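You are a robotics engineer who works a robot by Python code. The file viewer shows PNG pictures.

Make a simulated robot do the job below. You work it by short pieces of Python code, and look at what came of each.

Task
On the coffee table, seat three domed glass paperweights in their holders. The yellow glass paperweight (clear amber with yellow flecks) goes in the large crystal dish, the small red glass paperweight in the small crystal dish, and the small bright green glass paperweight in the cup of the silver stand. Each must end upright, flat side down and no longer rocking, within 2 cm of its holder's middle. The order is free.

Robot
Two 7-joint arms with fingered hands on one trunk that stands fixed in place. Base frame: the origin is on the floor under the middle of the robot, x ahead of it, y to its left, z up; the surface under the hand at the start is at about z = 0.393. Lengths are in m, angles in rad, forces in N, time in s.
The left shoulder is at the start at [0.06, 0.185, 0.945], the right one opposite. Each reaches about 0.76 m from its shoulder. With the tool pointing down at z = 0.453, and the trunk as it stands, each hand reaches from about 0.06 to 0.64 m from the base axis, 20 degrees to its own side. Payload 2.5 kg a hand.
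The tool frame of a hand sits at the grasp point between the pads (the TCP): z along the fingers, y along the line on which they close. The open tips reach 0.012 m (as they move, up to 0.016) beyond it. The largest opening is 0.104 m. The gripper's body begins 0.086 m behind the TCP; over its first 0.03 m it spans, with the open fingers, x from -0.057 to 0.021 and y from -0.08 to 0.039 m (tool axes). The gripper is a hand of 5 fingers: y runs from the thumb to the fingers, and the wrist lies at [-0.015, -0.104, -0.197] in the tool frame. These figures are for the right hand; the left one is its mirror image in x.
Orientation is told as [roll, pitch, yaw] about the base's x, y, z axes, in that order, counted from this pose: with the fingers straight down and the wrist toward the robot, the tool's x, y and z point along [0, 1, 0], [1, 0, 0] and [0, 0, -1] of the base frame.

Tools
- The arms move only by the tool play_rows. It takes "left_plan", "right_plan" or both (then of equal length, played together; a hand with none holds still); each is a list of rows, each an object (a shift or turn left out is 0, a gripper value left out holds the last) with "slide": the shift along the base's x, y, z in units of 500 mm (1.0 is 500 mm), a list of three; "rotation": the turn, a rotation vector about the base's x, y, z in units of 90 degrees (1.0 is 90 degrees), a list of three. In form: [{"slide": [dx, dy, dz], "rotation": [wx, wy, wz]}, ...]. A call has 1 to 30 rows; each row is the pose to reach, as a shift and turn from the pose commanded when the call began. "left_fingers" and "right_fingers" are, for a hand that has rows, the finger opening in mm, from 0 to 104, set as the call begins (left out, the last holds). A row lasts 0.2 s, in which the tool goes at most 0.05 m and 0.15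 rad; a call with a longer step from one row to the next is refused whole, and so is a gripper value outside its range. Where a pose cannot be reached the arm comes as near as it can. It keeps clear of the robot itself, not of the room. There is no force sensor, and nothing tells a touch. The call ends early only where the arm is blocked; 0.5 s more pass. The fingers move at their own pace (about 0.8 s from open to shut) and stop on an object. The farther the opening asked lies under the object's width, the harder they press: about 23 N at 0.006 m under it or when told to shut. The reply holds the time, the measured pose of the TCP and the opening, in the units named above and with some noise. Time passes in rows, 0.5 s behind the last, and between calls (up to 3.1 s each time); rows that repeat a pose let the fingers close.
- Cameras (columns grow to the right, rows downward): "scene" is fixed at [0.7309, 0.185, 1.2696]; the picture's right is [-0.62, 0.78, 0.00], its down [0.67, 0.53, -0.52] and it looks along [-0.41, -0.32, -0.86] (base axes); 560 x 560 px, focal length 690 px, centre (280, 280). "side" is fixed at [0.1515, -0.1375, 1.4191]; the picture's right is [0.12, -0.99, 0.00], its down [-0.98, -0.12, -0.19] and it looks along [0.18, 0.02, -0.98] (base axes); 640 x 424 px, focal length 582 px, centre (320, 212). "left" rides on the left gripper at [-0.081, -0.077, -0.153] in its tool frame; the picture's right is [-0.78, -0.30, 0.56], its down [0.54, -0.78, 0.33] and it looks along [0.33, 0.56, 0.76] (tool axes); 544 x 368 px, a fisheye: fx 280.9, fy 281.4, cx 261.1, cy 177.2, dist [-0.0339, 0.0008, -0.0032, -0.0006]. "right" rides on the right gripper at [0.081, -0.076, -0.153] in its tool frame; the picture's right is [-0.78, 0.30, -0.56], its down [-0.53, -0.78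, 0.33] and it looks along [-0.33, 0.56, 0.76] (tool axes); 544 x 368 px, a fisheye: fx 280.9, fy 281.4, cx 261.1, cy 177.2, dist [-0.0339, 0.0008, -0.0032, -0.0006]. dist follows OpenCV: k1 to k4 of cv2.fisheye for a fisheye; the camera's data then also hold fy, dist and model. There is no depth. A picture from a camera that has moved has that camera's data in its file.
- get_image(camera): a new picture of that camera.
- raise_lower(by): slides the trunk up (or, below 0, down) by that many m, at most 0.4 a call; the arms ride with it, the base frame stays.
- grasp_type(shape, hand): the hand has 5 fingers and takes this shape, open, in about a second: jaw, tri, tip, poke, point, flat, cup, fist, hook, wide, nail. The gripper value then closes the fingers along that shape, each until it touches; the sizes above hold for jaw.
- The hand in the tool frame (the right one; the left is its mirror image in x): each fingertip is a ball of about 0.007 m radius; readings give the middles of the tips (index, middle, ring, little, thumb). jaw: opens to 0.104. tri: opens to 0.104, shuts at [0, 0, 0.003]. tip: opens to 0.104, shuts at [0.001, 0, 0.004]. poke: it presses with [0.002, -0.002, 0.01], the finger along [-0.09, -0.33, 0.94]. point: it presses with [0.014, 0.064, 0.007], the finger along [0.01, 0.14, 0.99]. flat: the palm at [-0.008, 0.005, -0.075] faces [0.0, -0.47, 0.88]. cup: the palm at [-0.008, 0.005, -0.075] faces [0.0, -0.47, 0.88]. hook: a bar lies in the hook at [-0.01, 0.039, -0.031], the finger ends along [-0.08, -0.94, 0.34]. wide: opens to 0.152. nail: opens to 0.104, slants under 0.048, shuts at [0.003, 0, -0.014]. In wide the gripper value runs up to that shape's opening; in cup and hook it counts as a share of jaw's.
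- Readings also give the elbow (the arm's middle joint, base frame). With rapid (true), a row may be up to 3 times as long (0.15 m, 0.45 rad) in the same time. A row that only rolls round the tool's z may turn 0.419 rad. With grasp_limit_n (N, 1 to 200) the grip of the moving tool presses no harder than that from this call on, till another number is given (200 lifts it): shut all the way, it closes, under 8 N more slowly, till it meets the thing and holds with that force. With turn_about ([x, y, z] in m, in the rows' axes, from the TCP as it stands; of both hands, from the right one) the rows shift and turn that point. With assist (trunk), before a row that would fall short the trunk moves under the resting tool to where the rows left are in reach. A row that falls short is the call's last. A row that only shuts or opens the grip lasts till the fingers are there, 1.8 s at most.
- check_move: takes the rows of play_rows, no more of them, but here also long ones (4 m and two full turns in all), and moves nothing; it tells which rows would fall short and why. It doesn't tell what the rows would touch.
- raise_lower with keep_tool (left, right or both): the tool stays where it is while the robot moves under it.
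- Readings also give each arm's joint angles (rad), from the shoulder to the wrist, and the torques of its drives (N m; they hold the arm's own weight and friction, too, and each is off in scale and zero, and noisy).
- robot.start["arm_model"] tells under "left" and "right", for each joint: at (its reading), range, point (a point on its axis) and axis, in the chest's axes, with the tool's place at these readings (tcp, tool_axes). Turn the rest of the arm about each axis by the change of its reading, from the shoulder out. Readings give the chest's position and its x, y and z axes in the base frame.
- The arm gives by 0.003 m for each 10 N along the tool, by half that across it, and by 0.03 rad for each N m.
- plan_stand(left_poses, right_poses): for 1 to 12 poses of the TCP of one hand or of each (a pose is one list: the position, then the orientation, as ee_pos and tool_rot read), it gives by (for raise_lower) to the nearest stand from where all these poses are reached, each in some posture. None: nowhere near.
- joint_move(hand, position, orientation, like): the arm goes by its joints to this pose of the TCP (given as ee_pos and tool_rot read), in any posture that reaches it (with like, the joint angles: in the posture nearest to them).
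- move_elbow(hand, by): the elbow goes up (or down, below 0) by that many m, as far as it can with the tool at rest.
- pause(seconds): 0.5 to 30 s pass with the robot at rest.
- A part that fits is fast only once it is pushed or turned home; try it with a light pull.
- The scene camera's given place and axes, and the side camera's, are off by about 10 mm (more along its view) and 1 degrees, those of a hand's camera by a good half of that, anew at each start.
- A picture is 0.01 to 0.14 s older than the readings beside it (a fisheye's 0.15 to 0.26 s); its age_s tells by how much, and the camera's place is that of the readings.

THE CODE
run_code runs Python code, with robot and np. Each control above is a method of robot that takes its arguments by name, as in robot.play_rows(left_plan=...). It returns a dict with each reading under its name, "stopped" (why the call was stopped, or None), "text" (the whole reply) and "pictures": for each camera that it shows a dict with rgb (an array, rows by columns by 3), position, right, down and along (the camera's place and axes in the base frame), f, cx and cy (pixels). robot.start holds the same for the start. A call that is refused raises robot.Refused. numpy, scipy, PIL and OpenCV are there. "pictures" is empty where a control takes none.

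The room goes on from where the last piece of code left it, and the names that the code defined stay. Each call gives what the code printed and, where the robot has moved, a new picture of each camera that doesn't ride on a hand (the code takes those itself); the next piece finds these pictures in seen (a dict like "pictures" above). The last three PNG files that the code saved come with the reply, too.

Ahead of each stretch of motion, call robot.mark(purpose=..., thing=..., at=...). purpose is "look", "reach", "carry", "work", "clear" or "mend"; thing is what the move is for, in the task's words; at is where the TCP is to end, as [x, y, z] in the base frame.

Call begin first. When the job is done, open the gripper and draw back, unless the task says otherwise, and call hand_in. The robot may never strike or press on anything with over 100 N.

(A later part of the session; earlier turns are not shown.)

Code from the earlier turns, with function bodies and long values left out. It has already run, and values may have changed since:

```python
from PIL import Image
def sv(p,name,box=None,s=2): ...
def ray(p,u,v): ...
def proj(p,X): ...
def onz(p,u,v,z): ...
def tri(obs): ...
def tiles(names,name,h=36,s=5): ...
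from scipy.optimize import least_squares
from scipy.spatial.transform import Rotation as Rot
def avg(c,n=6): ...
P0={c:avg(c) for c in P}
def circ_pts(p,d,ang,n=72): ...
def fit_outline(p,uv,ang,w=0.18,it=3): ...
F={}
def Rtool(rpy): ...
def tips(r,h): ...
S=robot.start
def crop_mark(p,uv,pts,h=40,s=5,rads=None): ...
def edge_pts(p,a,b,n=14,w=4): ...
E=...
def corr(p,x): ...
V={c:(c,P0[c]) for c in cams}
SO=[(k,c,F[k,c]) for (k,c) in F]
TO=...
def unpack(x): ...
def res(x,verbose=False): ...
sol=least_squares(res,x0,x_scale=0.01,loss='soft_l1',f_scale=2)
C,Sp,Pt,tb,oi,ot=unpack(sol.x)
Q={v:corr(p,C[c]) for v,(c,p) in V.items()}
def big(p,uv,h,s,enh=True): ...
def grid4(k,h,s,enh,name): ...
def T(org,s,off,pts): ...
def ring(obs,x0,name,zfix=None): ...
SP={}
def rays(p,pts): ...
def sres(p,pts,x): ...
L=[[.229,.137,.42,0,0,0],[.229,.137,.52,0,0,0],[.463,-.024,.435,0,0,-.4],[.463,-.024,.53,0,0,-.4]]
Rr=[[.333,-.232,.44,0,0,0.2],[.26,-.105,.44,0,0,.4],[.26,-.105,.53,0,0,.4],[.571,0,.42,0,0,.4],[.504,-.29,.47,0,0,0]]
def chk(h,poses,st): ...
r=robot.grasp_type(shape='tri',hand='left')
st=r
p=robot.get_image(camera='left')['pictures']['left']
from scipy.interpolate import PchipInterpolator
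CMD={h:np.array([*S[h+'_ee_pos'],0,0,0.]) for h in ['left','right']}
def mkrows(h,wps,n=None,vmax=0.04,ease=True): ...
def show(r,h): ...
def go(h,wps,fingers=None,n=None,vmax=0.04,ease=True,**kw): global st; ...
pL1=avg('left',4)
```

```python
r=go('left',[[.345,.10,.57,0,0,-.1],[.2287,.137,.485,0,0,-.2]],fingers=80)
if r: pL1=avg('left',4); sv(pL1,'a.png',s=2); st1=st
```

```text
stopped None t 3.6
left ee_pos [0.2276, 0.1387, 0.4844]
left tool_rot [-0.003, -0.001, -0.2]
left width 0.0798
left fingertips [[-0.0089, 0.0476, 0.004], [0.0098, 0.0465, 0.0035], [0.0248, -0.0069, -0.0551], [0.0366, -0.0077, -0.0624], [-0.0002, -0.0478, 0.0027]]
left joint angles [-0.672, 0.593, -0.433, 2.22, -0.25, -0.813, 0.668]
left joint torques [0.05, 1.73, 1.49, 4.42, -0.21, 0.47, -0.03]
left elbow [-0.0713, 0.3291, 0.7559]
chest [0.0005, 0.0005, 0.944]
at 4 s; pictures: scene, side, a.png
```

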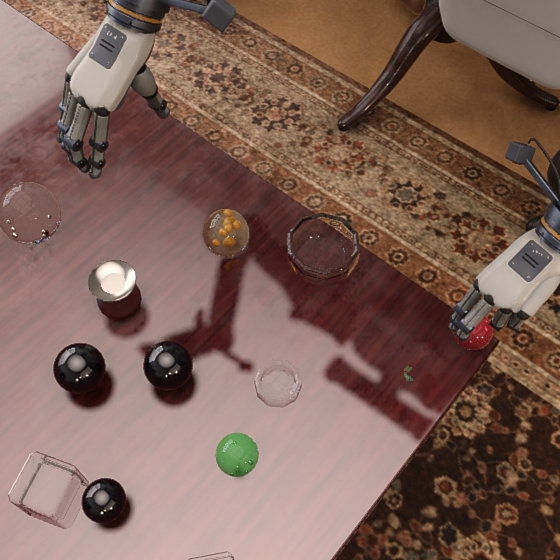

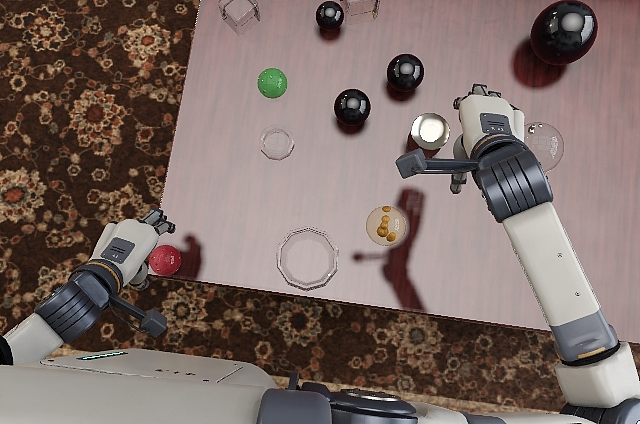

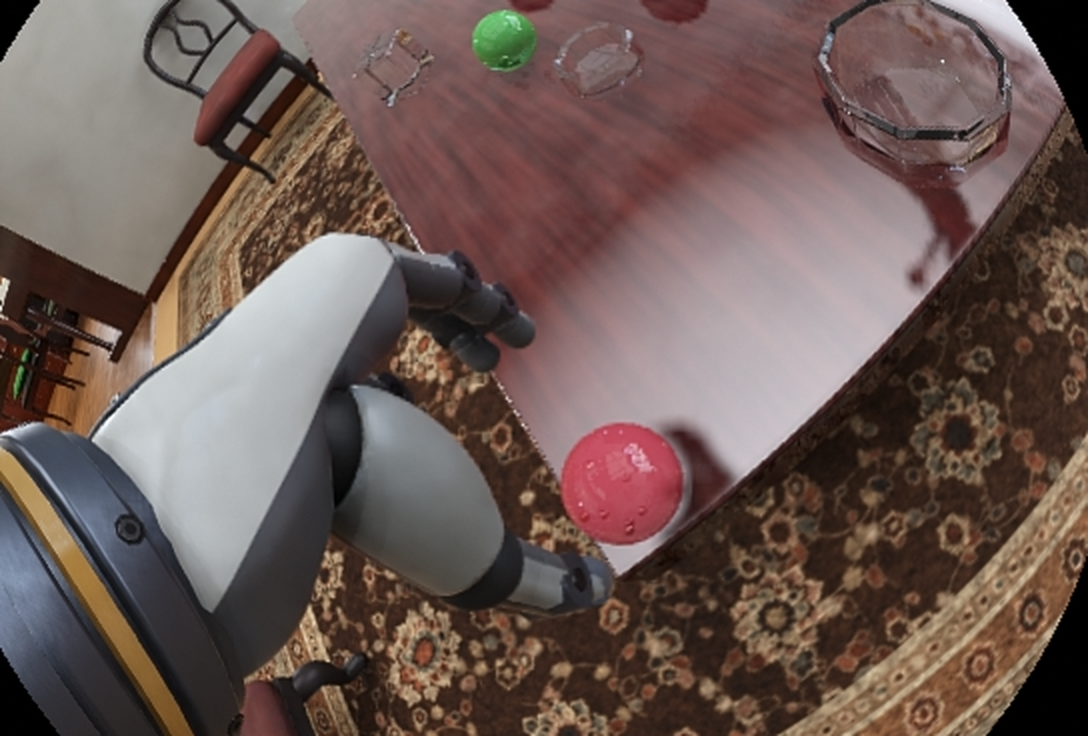

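```python
V['L1']=('left',pL1)
q=corr(pL1,C['left'])
for k in ['red','green']:
    uv=proj(q,Sp[k][:3])[0]; ang=np.arcsin(Sp[k][3]/np.linalg.norm(Sp[k][:3]-q['position']))
    x,pts,e=fit_outline(pL1,uv,ang,w=.25,it=4); print(k,uv,ang,x,e); SO.append((k,'L1',x)); SP[k,'L1']=pts
E['L1','front']=edge_pts(pL1,(325,278),(345,262),3,w=4)
E['L1','front']=np.vstack([edge_pts(pL1,(385,229),(440,174),5,w=6)])
E['L1','left']=np.vstack([edge_pts(pL1,(251,194),(276,232),3,w=4),edge_pts(pL1,(185,82),(207,119),3,w=4)])
TO+=[('L1',st1,'left',0,(259,166),2),('L1',st1,'left',1,(240.5,178),2),('L1',st1,'left',4,(295,290),2)]
def solve(v=True):
    global sol,C,Sp,Pt,tb,oi,ot,Q
    sol=least_squares(res,sol.x,x_scale=0.01,loss='soft_l1',f_scale=2)
    if v: res(sol.x,True)
    C,Sp,Pt,tb,oi,ot=unpack(sol.x); Q={v:corr(p,C[c]) for v,(c,p) in V.items()}
    for k in C: print(k,C[k])
    for k in Sp: print(k,Sp[k])
    print(Pt,tb,oi,ot,sol.cost)
solve()
for k in ['red','green']:
    s=least_squares(lambda x:np.concatenate([sres(Q[c],pts,x) for (kk,c),pts in SP.items() if kk==k]),[*Sp[k],Sp[k][3]],loss='cauchy',f_scale=.4,x_scale=.001,bounds=([-1,-1,0,.02,.02],[1,1,1,.05,.05]))
    print(k,s.x,np.median(abs(s.fun)).round(2))
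sv(pL1,'a.png',box=(400,0,520,110),s=9)
sv(pL1,'b.png',box=(225,0,335,60),s=10)
```

```text
red [309.2648 238.2258] 0.10966539368648173 [310.524  241.804    0.1086] 0.19261478053473546
green [251.0147  18.1673] 0.05503476806687886 [251.6705  19.3159   0.054 ] 0.2874691247203798
yellow scene [-0.09  0.03] -0.24
yellow side [0.12 0.01] 0.17
yellow right [-0.16  0.  ] 0.08
red scene [0.14 0.08] -0.11
red side [0.06 0.11] 0.02
green scene [-0.   -0.03] -0.07
green side [ 0.05 -0.22] -0.11
green left [0.12 0.12] 0.01
green right [-0.01  0.03] -0.08
b1 scene [-0.29 -0.19] -0.06
b1 side [-0.05 -0.09] -0.07
b1 left [-0.18  0.44] 0.17
b1 right [ 0.02 -0.01] -0.01
b2 scene [0.01 0.06] -0.17
b2 side [-0.1   0.02] -0.09
b2 left [ 0.03 -0.36] 0.02
b2 right [-0.13  0.14] 0.28
b3 scene [0.09 0.06] -0.32
b3 side [-0.03 -0.03] -0.05
b3 left [ 0.04 -0.18] 0.31
b3 right [0.01 0.1 ] 0.24
red L1 [ 0.01 -0.09] 0.06
green L1 [-0.07  0.05] 0.28
cupfloor scene [0.23 0.06]
cupfloor side [-0.01  0.46]
cupfloor left [-0.05  0.21]
cupfloor right [ 0.67 -0.43]
tip scene left 0 [ 1.24 -0.93]
tip scene right 0 [-0.17  0.21]
tip scene right 4 [-0.35 -0.13]
tip side left 4 [ 0.29 -0.72]
tip side right 4 [-0.65 -0.14]
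tip side left 0 [-0.23  0.07]
tip side right 0 [0.34 0.81]
tip left left 0 [-0.84  0.45]
tip left left 4 [ 0.28 -1.7 ]
tip right right 0 [-0.14 -0.54]
tip right right 4 [0.52 0.14]
tip L1 left 0 [ 0.47 -1.32]
tip L1 left 1 [0.53 0.91]
tip L1 left 4 [-0.17  2.78]
side front [ 1.   0.5  0.7  0.3  0.5  0.1  0.6  0.2  0.1 -0.  -0.5 -0.3]
side left [-0.1  0.3 -1.6 -0.4 -1.   1.   1.2  1.3]
scene left [ 0.8 -0.  -0.1 -0.2 -0.5 -0.5 -0.6 -0.6]
scene front [-0.7 -0.2  0.8  0.3  0.7 -0.3  0.2  0.2]
left left [-0.1 -2.  -1.5 -0.5 -0.2  0.4 -1.3 -0.4 -0.7]
L1 front [-0.8 -0.8 -0.7 -1.  -0.9]
L1 left [ 1.3  1.1 -0.4  2.4  5.9 -1.9]
scene [ 0.0016  0.0022 -0.0214 -0.014   0.0035 -0.0199]
side [ 0.0022 -0.0019 -0.0029  0.0023  0.0001 -0.006 ]
left [-0.0038  0.003   0.0014 -0.0012 -0.0044  0.0077]
right [ 0.0035 -0.0017 -0.0075 -0.0043  0.0022 -0.0022]
yellow [ 0.3316 -0.2326  0.4282  0.0348]
red [0.2264 0.1395 0.414  0.027 ]
green [0.5722 0.     0.4173 0.0272]
b1 [ 0.5417 -0.1504  0.4235  0.0326]
b2 [ 0.6197 -0.2391  0.423   0.0334]
b3 [ 0.719  -0.0882  0.4168  0.026 ]
{'cupfloor': array([ 0.5051, -0.2908,  0.4412])} [ 0.3917  0.1975  0.176  -0.0131] [0.0003 0.0012 0.0002] [ 0.     -0.0011  0.0006] 18.106548628789533
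red [0.2264 0.1396 0.415  0.0277 0.02  ] 0.32
green [0.5721 0.0001 0.4173 0.0273 0.0264] 0.19
at 4 s; pictures: a.png, b.png
```

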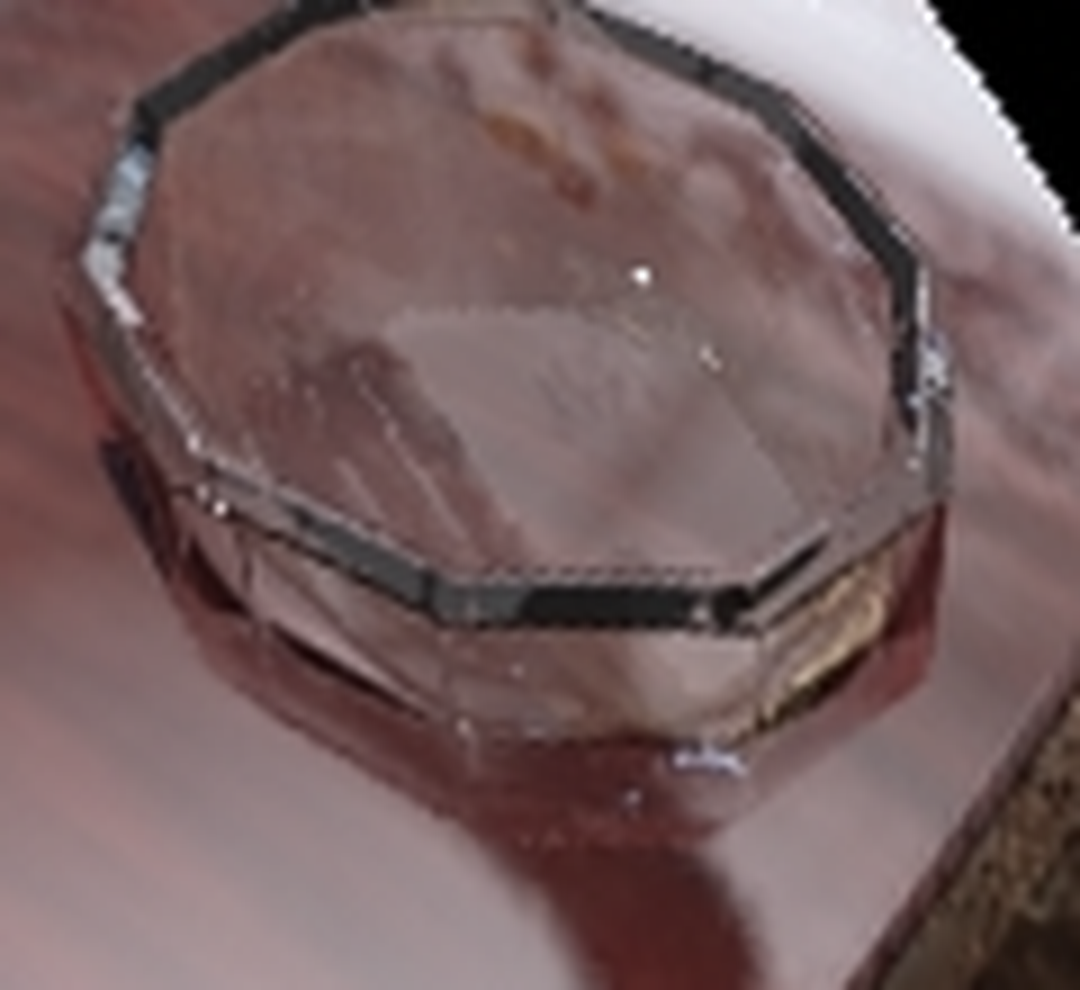

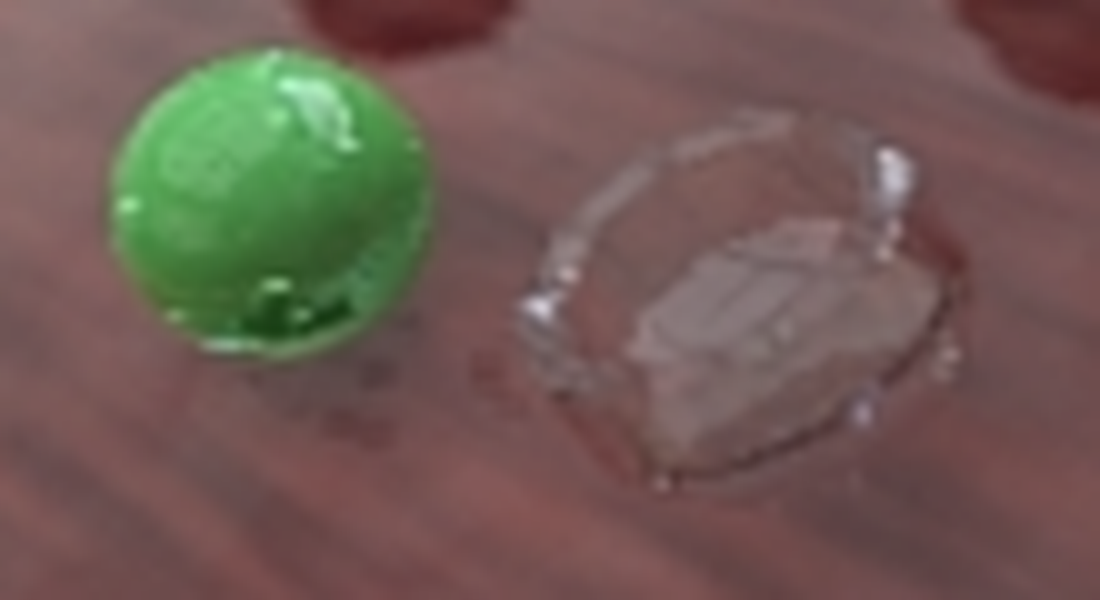

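```python
robot.mark(purpose='reach',thing='small red glass paperweight',at=[0.2266,0.1395,0.419])
r=go('left',[[.2274,.1384,.4195,0,0,-.2]],fingers=72,n=4)
pL2=avg('left',3); st2=st
q=corr(pL2,C['left']); uv=proj(q,Sp['red'][:3])[0]; ang=np.arcsin(Sp['red'][3]/np.linalg.norm(Sp['red'][:3]-q['position']))
x,pts,e=fit_outline(pL2,uv,ang,w=.15,it=4); print(uv,ang,x,e)
print(tips(st,'left'))
sv(pL2,'a.png',box=(150,80,400,340),s=4)
```

```text
stopped None t 4.8
left ee_pos [0.2256, 0.1389, 0.4195]
left tool_rot [-0.003, 0.001, -0.202]
left width 0.0695
left fingertips [[-0.0079, 0.0432, 0.0036], [0.0092, 0.0429, 0.0041], [0.0248, -0.0069, -0.0551], [0.0366, -0.0077, -0.0624], [0.0, -0.0442, 0.0021]]
left joint angles [-0.609, 0.506, -0.466, 1.93, -0.333, -0.611, 0.716]
left joint torques [-0.24, 0.92, 1.3, 4.19, -0.35, 0.57, 0.03]
left elbow [-0.0634, 0.3079, 0.7355]
chest [0.0005, 0.0005, 0.9442]
[269.3808 227.1057] 0.1402933104742654 [272.7858 223.9779   0.1373] 0.45155084698678205
[[0.2663 0.1225 0.4159]
 [0.2695 0.1393 0.4153]
 [0.2239 0.1647 0.4745]
 [0.2255 0.1765 0.4818]
 [0.1823 0.1478 0.4174]]
at 5 s; pictures: scene, side, a.png
```

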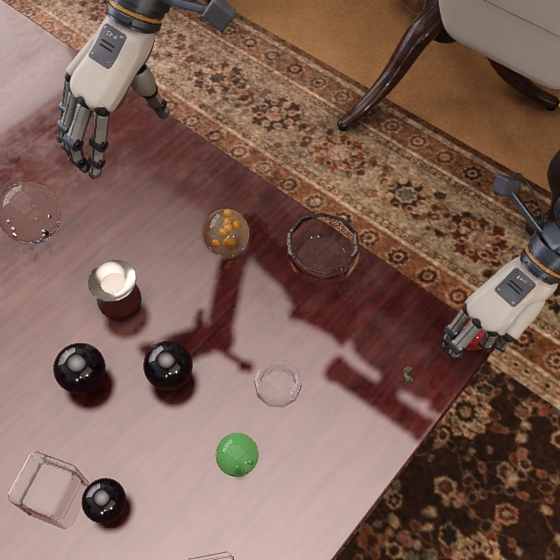

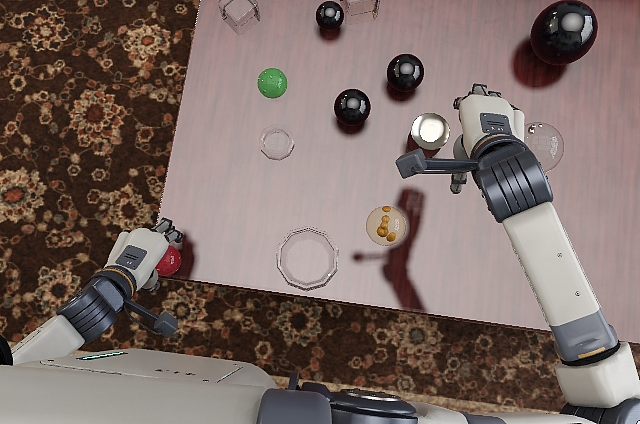

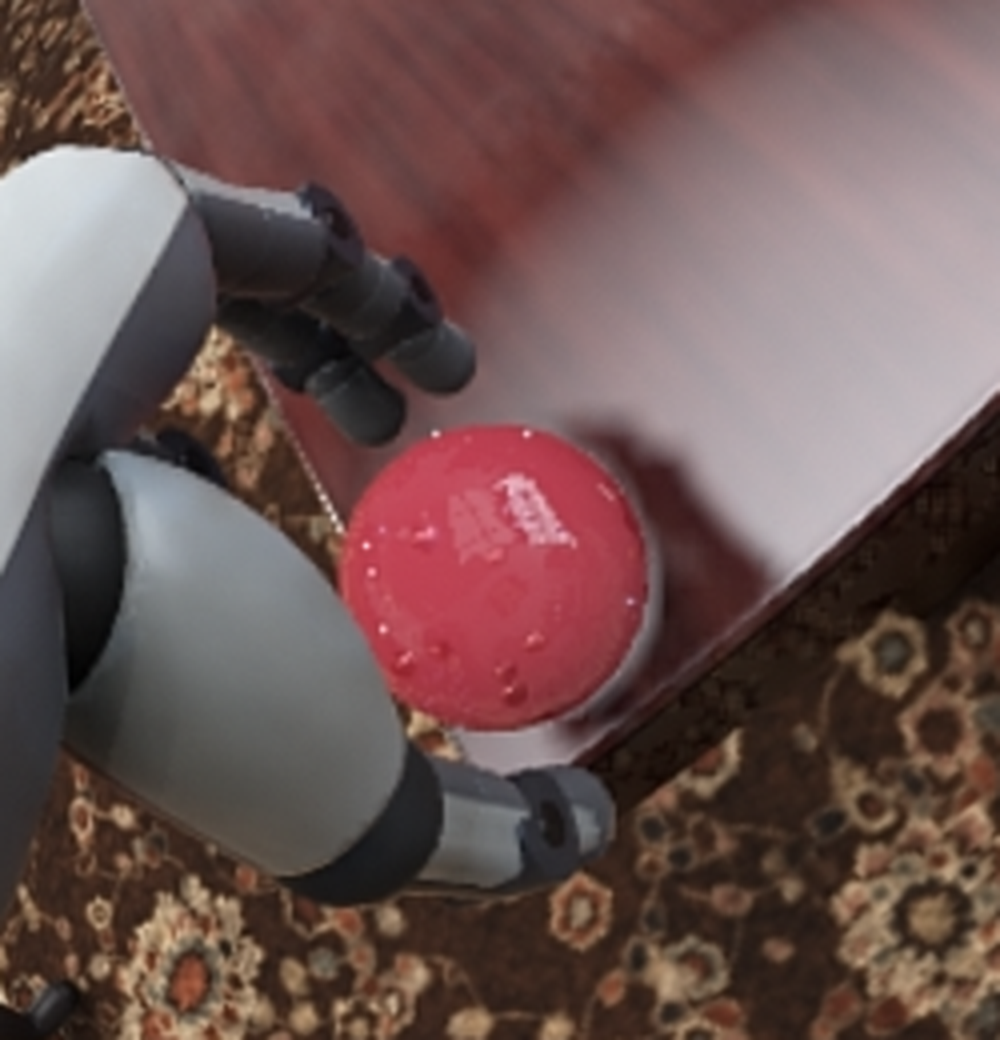

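```python
V['L2']=('left',pL2); SO.append(('red','L2',x)); SP['red','L2']=pts
TO+=[('L2',st2,'left',0,(150+440/4-.5,80+358/4-.5),1.5),('L2',st2,'left',1,(150+372/4-.5,80+410/4-.5),1.5),('L2',st2,'left',4,(150+570/4-.5,80+815/4-.5),2)]
solve()
print(pL2['position'],pL1['position'])
def intool(X,r,h): return Rtool(r[h+'_tool_rot']).T@(X-np.array(r[h+'_ee_pos']))
print(intool(Sp['red'][:3],st2,'left'))
for p,s in [(pL1,st1),(pL2,st2),(P0['left'],S)]: print(intool(p['position'],s,'left'),Rtool(s['left_tool_rot']).T@p['along'])
```

```text
yellow scene [-0.15  0.02] -0.23
yellow side [0.03 0.03] 0.17
yellow right [-0.14  0.02] 0.07
red scene [0.06 0.26] -0.13
red side [0.23 0.16] -0.02
green scene [ 0.11 -0.05] -0.04
green side [-0.01 -0.35] -0.1
green left [ 0.02 -0.03] 0.01
green right [-0.05 -0.02] -0.07
b1 scene [-0.28 -0.2 ] -0.04
b1 side [-0.05 -0.08] -0.07
b1 left [-0.25  0.41] 0.14
b1 right [0.02 0.02] -0.01
b2 scene [0.01 0.05] -0.16
b2 side [-0.05  0.06] -0.09
b2 left [-0.05 -0.23] -0.01
b2 right [-0.06  0.12] 0.3
b3 scene [0.12 0.07] -0.31
b3 side [ 0.04 -0.06] -0.05
b3 left [ 0.05 -0.11] 0.3
b3 right [0.03 0.09] 0.25
red L1 [ 1.35 -1.6 ] -0.29
green L1 [0.22 0.04] 0.22
red L2 [-0.84  0.77] 0.3
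cupfloor scene [ 0.21 -0.  ]
cupfloor side [-0.02  0.53]
cupfloor left [-0.22  0.24]
cupfloor right [ 0.72 -0.41]
tip scene left 0 [ 1.7  -1.73]
tip scene right 0 [-0.38  0.31]
tip scene right 4 [-0.7  -0.25]
tip side left 4 [ 0.12 -0.91]
tip side right 4 [-0.9  -0.23]
tip side left 0 [-0.77  0.17]
tip side right 0 [0.25 1.17]
tip left left 0 [-0.8  -0.29]
tip left left 4 [ 0.73 -3.01]
tip right right 0 [-0.72 -0.26]
tip right right 4 [ 0.02 -0.1 ]
tip L1 left 0 [ 0.52 -2.1 ]
tip L1 left 1 [0.47 0.17]
tip L1 left 4 [0.22 1.37]
tip L2 left 0 [-0.17  0.48]
tip L2 left 1 [0.16 0.25]
tip L2 left 4 [-0.63  3.87]
side front [ 1.5  1.   1.1  0.6  0.8  0.2  0.7  0.2  0.1 -0.2 -0.8 -0.7]
side left [-0.5 -0.1 -2.  -0.7 -1.2  0.8  1.   1.2]
scene left [ 1.   0.1 -0.  -0.2 -0.5 -0.7 -0.8 -0.9]
scene front [-1.  -0.3  0.9  0.6  1.2  0.4  1.1  1.2]
left left [-0.6 -2.4 -1.8 -0.7 -0.4  0.2 -1.4 -0.5 -0.8]
L1 front [-1.7 -1.8 -1.7 -2.  -1.9]
L1 left [ 2.3  2.1  0.7  3.   6.5 -1.2]
scene [ 0.0046  0.0027 -0.021  -0.0149 -0.0011 -0.0148]
side [-0.0003  0.0001 -0.0021  0.0056  0.0037 -0.0057]
left [-0.0046  0.005   0.0024  0.0058 -0.0021  0.0047]
right [ 0.0035 -0.0017 -0.007  -0.003   0.0056 -0.0006]
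yellow [ 0.3332 -0.2333  0.4277  0.0348]
red [0.2285 0.139  0.4103 0.027 ]
green [ 0.5742 -0.001   0.4174  0.0272]
b1 [ 0.5434 -0.1515  0.4237  0.0326]
b2 [ 0.6213 -0.2404  0.4239  0.0334]
b3 [ 0.7209 -0.0896  0.4177  0.026 ]
{'cupfloor': array([ 0.5064, -0.2918,  0.4418])} [ 0.3918  0.1989  0.1746 -0.0124] [-0.0001  0.0015  0.0003] [ 0.0002 -0.0004  0.0004] 35.943243462145006
[0.1342 0.0736 0.5728] [0.1364 0.0742 0.6383]
[0.0007 0.0028 0.0092]
[-0.0818 -0.0764 -0.1537] [0.3333 0.5542 0.7627]
[-0.0828 -0.0766 -0.153 ] [0.3353 0.5567 0.7601]
[-0.0821 -0.0778 -0.1535] [0.3342 0.5542 0.7624]
at 5 s; pictures: none, as the robot has not moved
```

```python
rr=robot.get_image(camera='left'); print(rr['text'][:600])
pL2=avg('left',5)
x,pts,e=fit_outline(pL2,(272,224),.138,w=.15,it=4); print(x,e,pL2['position'])
V['L2']=('left',pL2); del V['L1']
SO=[s for s in SO if s[1] not in('L1','L2')]+[('red','L2',x)]; SP['red','L2']=pts
del SP['red','L1'],SP['green','L1'],E['L1','front'],E['L1','left']
TO=[t for t in TO if t[0] not in('L1','L2')]
solve(False)
print(intool(Sp['red'][:3],st2,'left'))
sv(pL2,'a.png',box=(150,80,400,340),s=4)
```

```text
taken
[272.8015 224.0172   0.1373] 0.390197580171226 [0.1342 0.0736 0.5728]
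scene [ 0.0054  0.0027 -0.0174 -0.0135 -0.0018 -0.0171]
side [-0.0012 -0.0002  0.0008  0.0047  0.0049 -0.0074]
left [-0.0044  0.0032  0.0013  0.     -0.0014  0.0055]
right [ 0.0029 -0.0012 -0.007  -0.0026  0.0055 -0.0028]
yellow [ 0.3326 -0.2334  0.4287  0.0347]
red [0.2277 0.137  0.412  0.0268]
green [ 0.5722 -0.0015  0.4177  0.0272]
b1 [ 0.5418 -0.1515  0.4244  0.0325]
b2 [ 0.6196 -0.2399  0.4244  0.0333]
b3 [ 0.7185 -0.0894  0.4181  0.0259]
{'cupfloor': array([ 0.5053, -0.2914,  0.4425])} [ 0.3927  0.1998  0.1741 -0.0147] [0.0007 0.0009 0.0002] [ 0.0001 -0.0014  0.0007] 15.249127477883274
[-0.0014  0.0024  0.0075]
at 5 s; pictures: a.png
```

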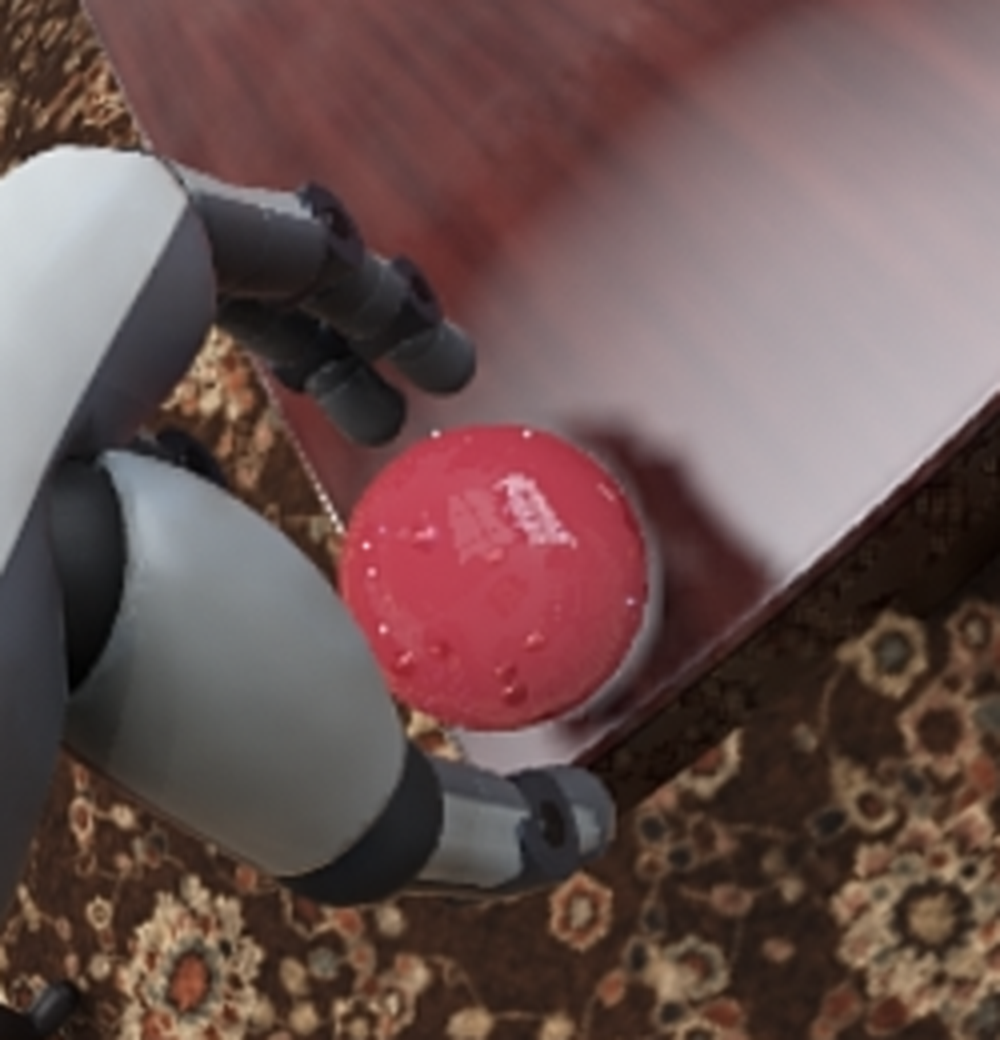

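```python
r=go('left',[[.2284,.1373,.4165,0,0,-.2]],n=1)
def grip(h,w,lim,n=1):
    global st
    st=robot.play_rows(**{h+'_plan':[{'slide':[0,0,0]}]*n,h+'_fingers':w},grasp_limit_n=lim); show(st,h); return st
grip('left',0,14)
pL3=avg('left',3); st3=st
x,pts,e=fit_outline(pL3,(270,224),.14,w=.15,it=4); print(x,e)
def ball_from(p,cam,x,r):
    q=corr(p,C[cam]); return q['position']+ray(q,*x[:2])*r/np.sin(x[2])
B=ball_from(pL3,'left',x,Sp['red'][3]); print(B,intool(B,st,'left'))
sv(pL3,'a.png',box=(150,80,400,340),s=4)
```

```text
stopped None t 5.3
left ee_pos [0.2271, 0.136, 0.4174]
left tool_rot [-0.003, 0.001, -0.2]
left width 0.0695
left fingertips [[-0.0079, 0.0432, 0.0036], [0.0092, 0.0429, 0.0041], [0.0248, -0.0069, -0.0551], [0.0366, -0.0077, -0.0624], [0.0, -0.0442, 0.0021]]
left joint angles [-0.597, 0.497, -0.469, 1.915, -0.333, -0.609, 0.714]
left joint torques [0.01, 1.08, 1.0, 3.97, -0.17, 0.54, -0.05]
left elbow [-0.0598, 0.306, 0.7371]
chest [0.0005, 0.0005, 0.9442]
stopped None t 7.0
left ee_pos [0.2268, 0.1361, 0.4172]
left tool_rot [-0.001, 0.002, -0.201]
left width 0.0438
left fingertips [[-0.0096, 0.0266, 0.0039], [0.0094, 0.0258, 0.0043], [0.0256, -0.0069, -0.0572], [0.0355, -0.0081, -0.0637], [0.0001, -0.0329, 0.003]]
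left joint angles [-0.597, 0.497, -0.469, 1.915, -0.333, -0.609, 0.714]
left joint torques [-0.53, 1.02, 1.16, 4.03, -0.25, 0.59, -0.01]
left elbow [-0.0598, 0.306, 0.7371]
chest [0.0005, 0.0005, 0.9442]
[267.0737 226.3602   0.1443] 0.5715892619144923
[0.226  0.1376 0.4175] [ 0.0013 -0.0011 -0.0003]
at 7 s; pictures: scene, side, a.png
```

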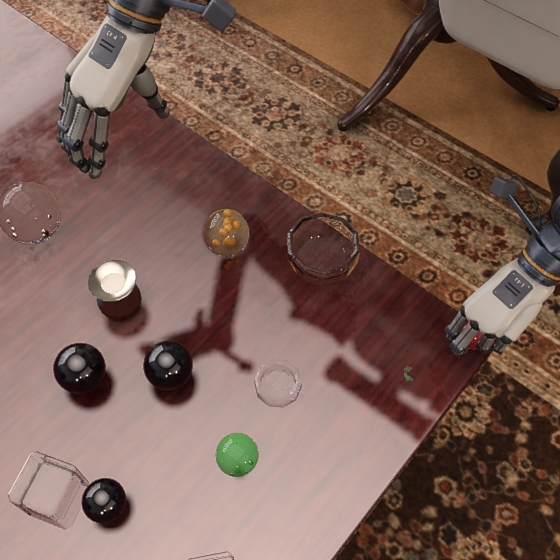

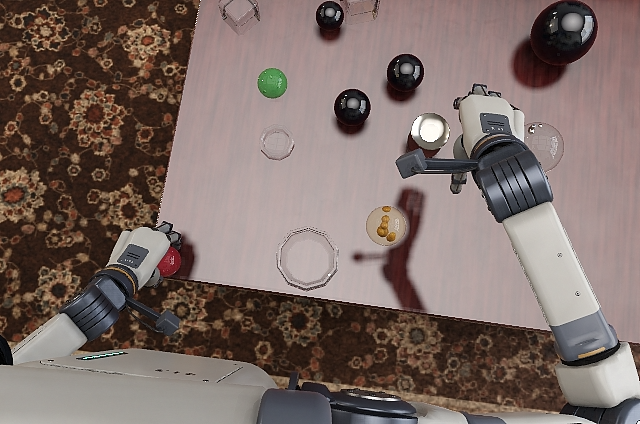

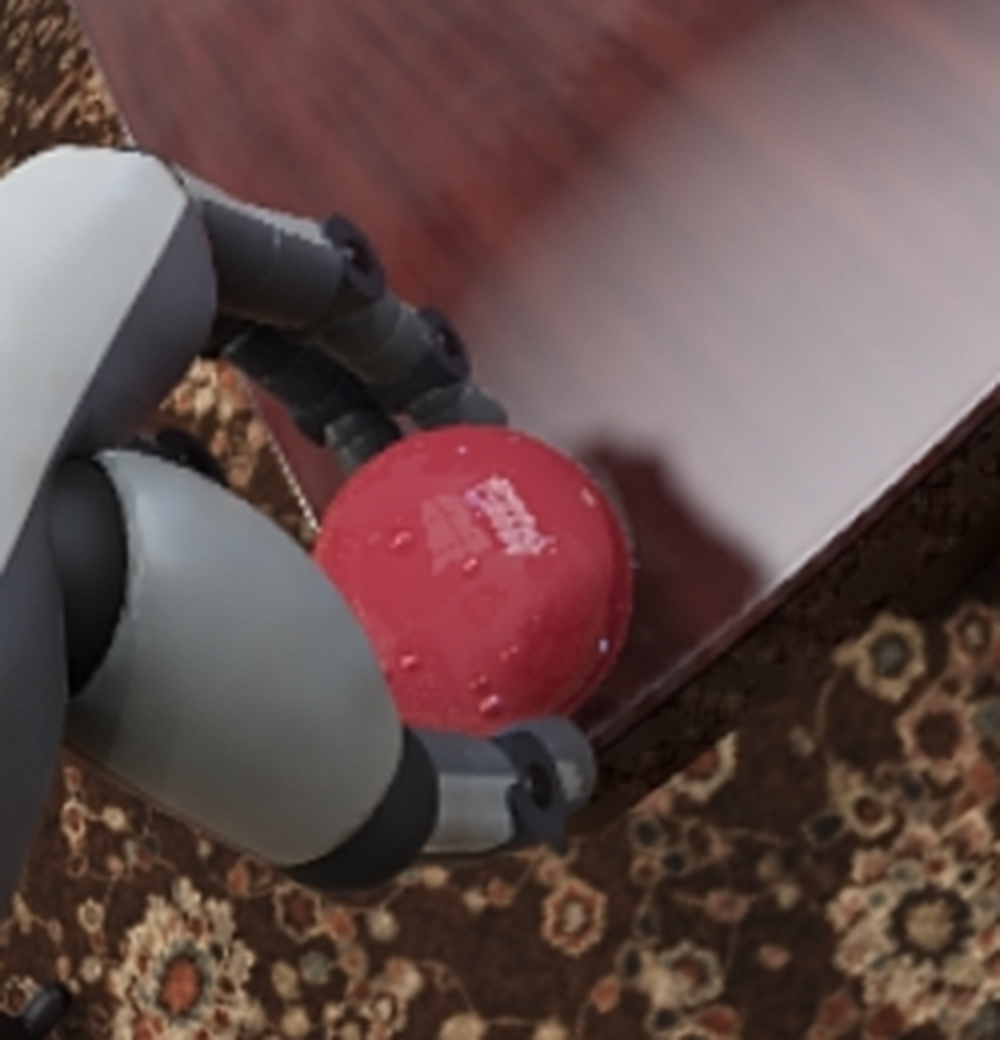

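```python
pL3=avg('left',4); s3=avg('scene',4); d3=avg('side',4)
rr=robot.get_image(camera='left'); print({k:v for k,v in rr.items() if k!='pictures'})
ims=[]
for p,c in [(P0['scene'],'scene'),(s3,'scene'),(P0['side'],'side'),(d3,'side')]:
    q=corr(p,C[c]); uv=proj(q,Sp['red'][:3])[0]
    t=crop_mark(p,uv,proj(q,q['position']+circ_pts(q,ray(q,*uv),F['red',c][2],24)),h=36,s=8); ims.append(t)
Image.fromarray(np.vstack([np.hstack(ims[:2]),np.hstack(ims[2:])])).save('a.png')
q=corr(pL3,C['left']);Tp=tips(st3,'left')
t=crop_mark(pL3,(265,225),proj(q,Tp),h=75,s=7,rads=0.007*281/np.linalg.norm(Tp-q['position'],axis=1))
t=(255*(t/255.)**0.7).astype(np.uint8)
Image.fromarray(t).save('b.png')
```

```text
{'stopped': None, 'text': 'taken', 'taken': ''}
at 7 s; pictures: a.png, b.png
```

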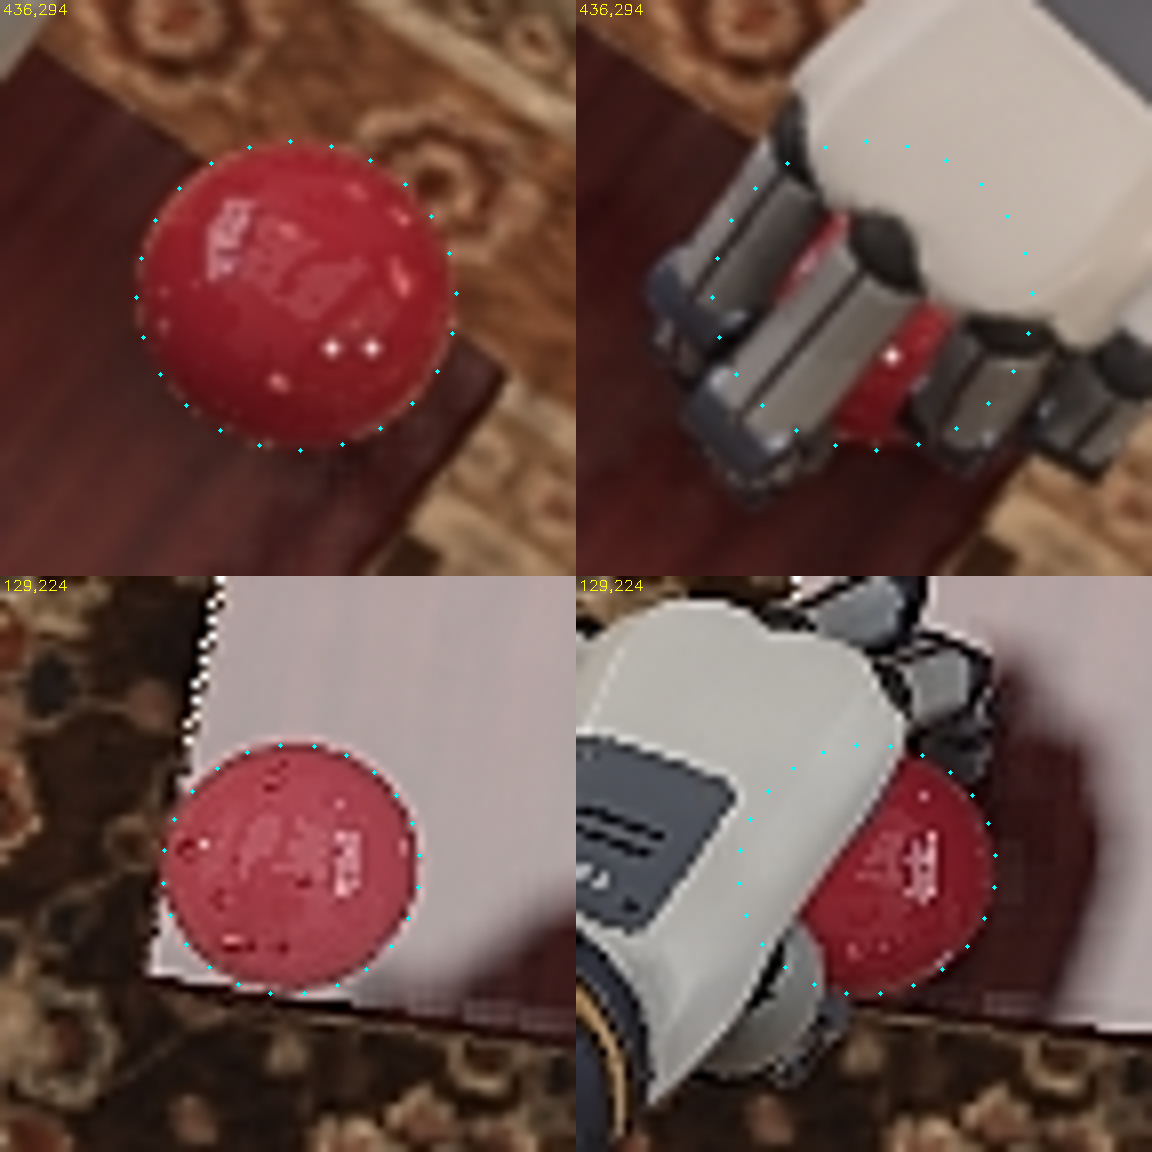

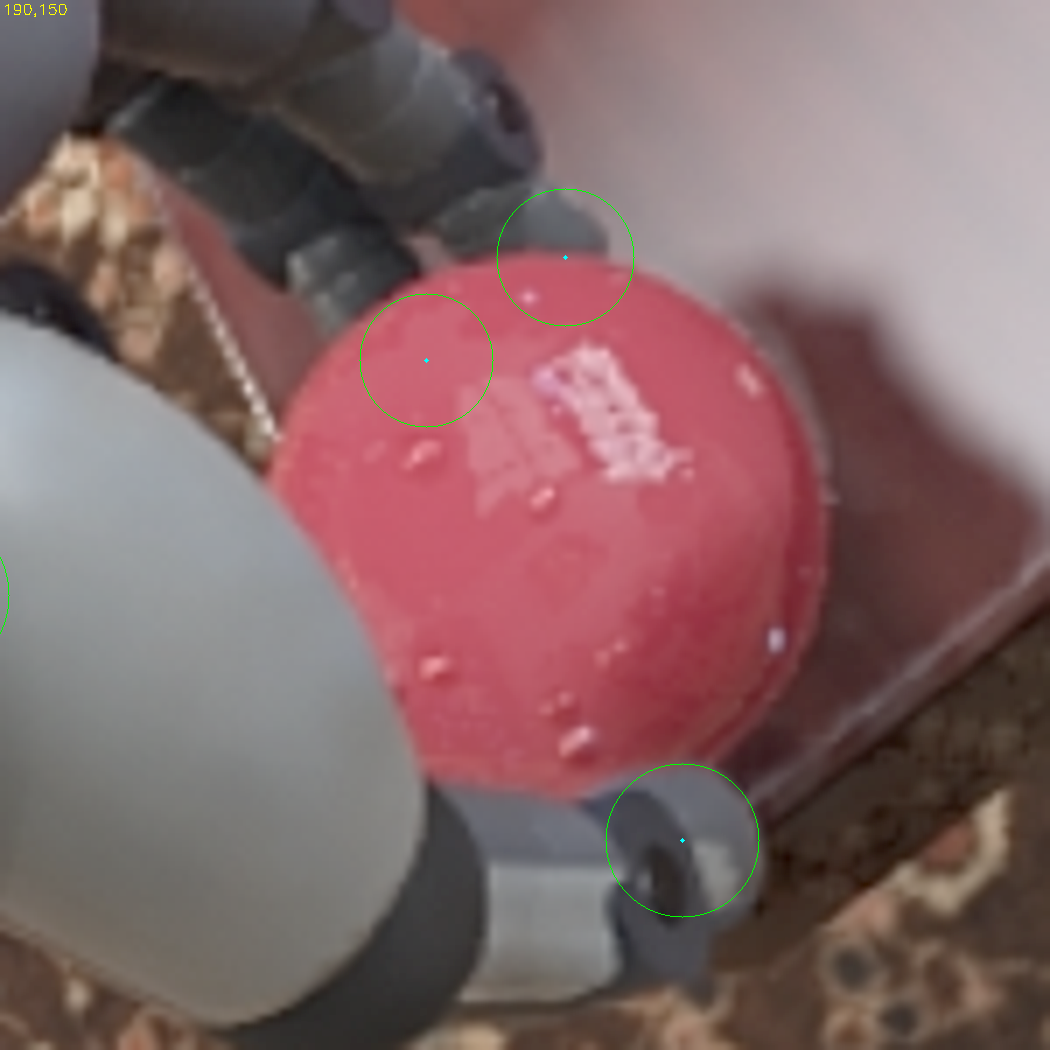

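```python
x,pts,e=fit_outline(pL3,(267,226),.144,w=.12,it=4)
del V['L2']; V['L3']=('left',pL3)
SO=[s for s in SO if s[1]!='L2']+[('red','L3',x)]
solve(False)
redT=intool(Sp['red'][:3],st3,'left'); print('red in tool',redT); xred3=x
def mkrows(h,wps,n=None,vmax=0.04,ease=True):
    W=np.vstack([CMD[h]]+[np.array(w,float) for w in wps])
    seg=np.maximum(np.linalg.norm(np.diff(W[:,:3],axis=0),axis=1),np.linalg.norm(np.diff(W[:,3:],axis=0),axis=1)*0.33)
    s=np.concatenate([[0],np.cumsum(np.maximum(seg,1e-6))]); f=PchipInterpolator(s,W)
    if n is None: n=int(np.clip(np.ceil(s[-1]/vmax)+3,3,30))
    v=np.ones(n)
    if ease and n>=4:
        v[0]=0.4; v[-3:]=[0.75,0.3,0.03] if n>4 else [1,0.45,0.04]
    t=np.cumsum(v)/v.sum()
    X=f(t*s[-1]); r0=Rot.from_euler('xyz',CMD[h][3:])
    return [{'slide':[float(a) for a in (x[:3]-CMD[h][:3])/.5],'rotation':[float(a) for a in (Rot.from_euler('xyz',x[3:])*r0.inv()).as_rotvec()/(np.pi/2)]} for x in X],X
robot.mark(purpose='carry',thing='small red glass paperweight',at=[0.4635,-0.025,0.434])
r=go('left',[[.234,.133,.455,0,0,-.21],[.29,.095,.49,0,0,-.26],[.42,.005,.49,0,0,-.38],[.464,-.026,.468,0,0,-.4]],vmax=.036)
if r:
    pL4=avg('left',5); st4=st; sv(pL4,'a.png',s=2)
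    x,pts,e=fit_outline(pL4,(267,226),.144,w=.12,it=4); print(x,xred3)
    sv(pL4,'b.png',box=(200,150,380,330),s=6)
```

```text
scene [ 0.0024  0.0021 -0.0179 -0.0139  0.0021 -0.0193]
side [ 0.001  -0.0015  0.0008  0.0033  0.0017 -0.006 ]
left [-0.0037  0.0029  0.0022 -0.0007 -0.0028  0.0072]
right [ 0.003  -0.0016 -0.007  -0.0037  0.0029 -0.0021]
yellow [ 0.3322 -0.2324  0.4292  0.0346]
red [0.2276 0.1379 0.4149 0.027 ]
green [ 0.5716 -0.0008  0.4184  0.0272]
b1 [ 0.5413 -0.1506  0.4246  0.0325]
b2 [ 0.619  -0.239   0.4242  0.0333]
b3 [ 0.7179 -0.0886  0.4181  0.0259]
{'cupfloor': array([ 0.5049, -0.2905,  0.4423])} [ 0.3927  0.1995  0.1752 -0.0155] [0.001  0.0009 0.0003] [ 0.0003 -0.0013  0.0007] 13.412442921153817
red in tool [0.0019 0.0004 0.0023]
stopped None t 10.0
left ee_pos [0.4626, -0.0257, 0.4681]
left tool_rot [-0.002, -0.003, -0.4]
left width 0.041
left fingertips [[-0.008, 0.0261, 0.0042], [0.0072, 0.0246, 0.0041], [0.0248, -0.0048, -0.0647], [0.0373, -0.0053, -0.0706], [-0.0015, -0.0314, 0.0034]]
left joint angles [0.358, 0.068, -0.745, 1.299, 0.073, -0.909, 0.368]
left joint torques [8.27, -3.08, 2.16, 5.25, -0.31, 0.92, 0.06]
left elbow [0.1702, 0.1903, 0.6955]
chest [0.0006, 0.0005, 0.9441]
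[267.8859 223.2798   0.1452] [267.2427 226.1345   0.1437]
at 10 s; pictures: scene, side, a.png, b.png
```

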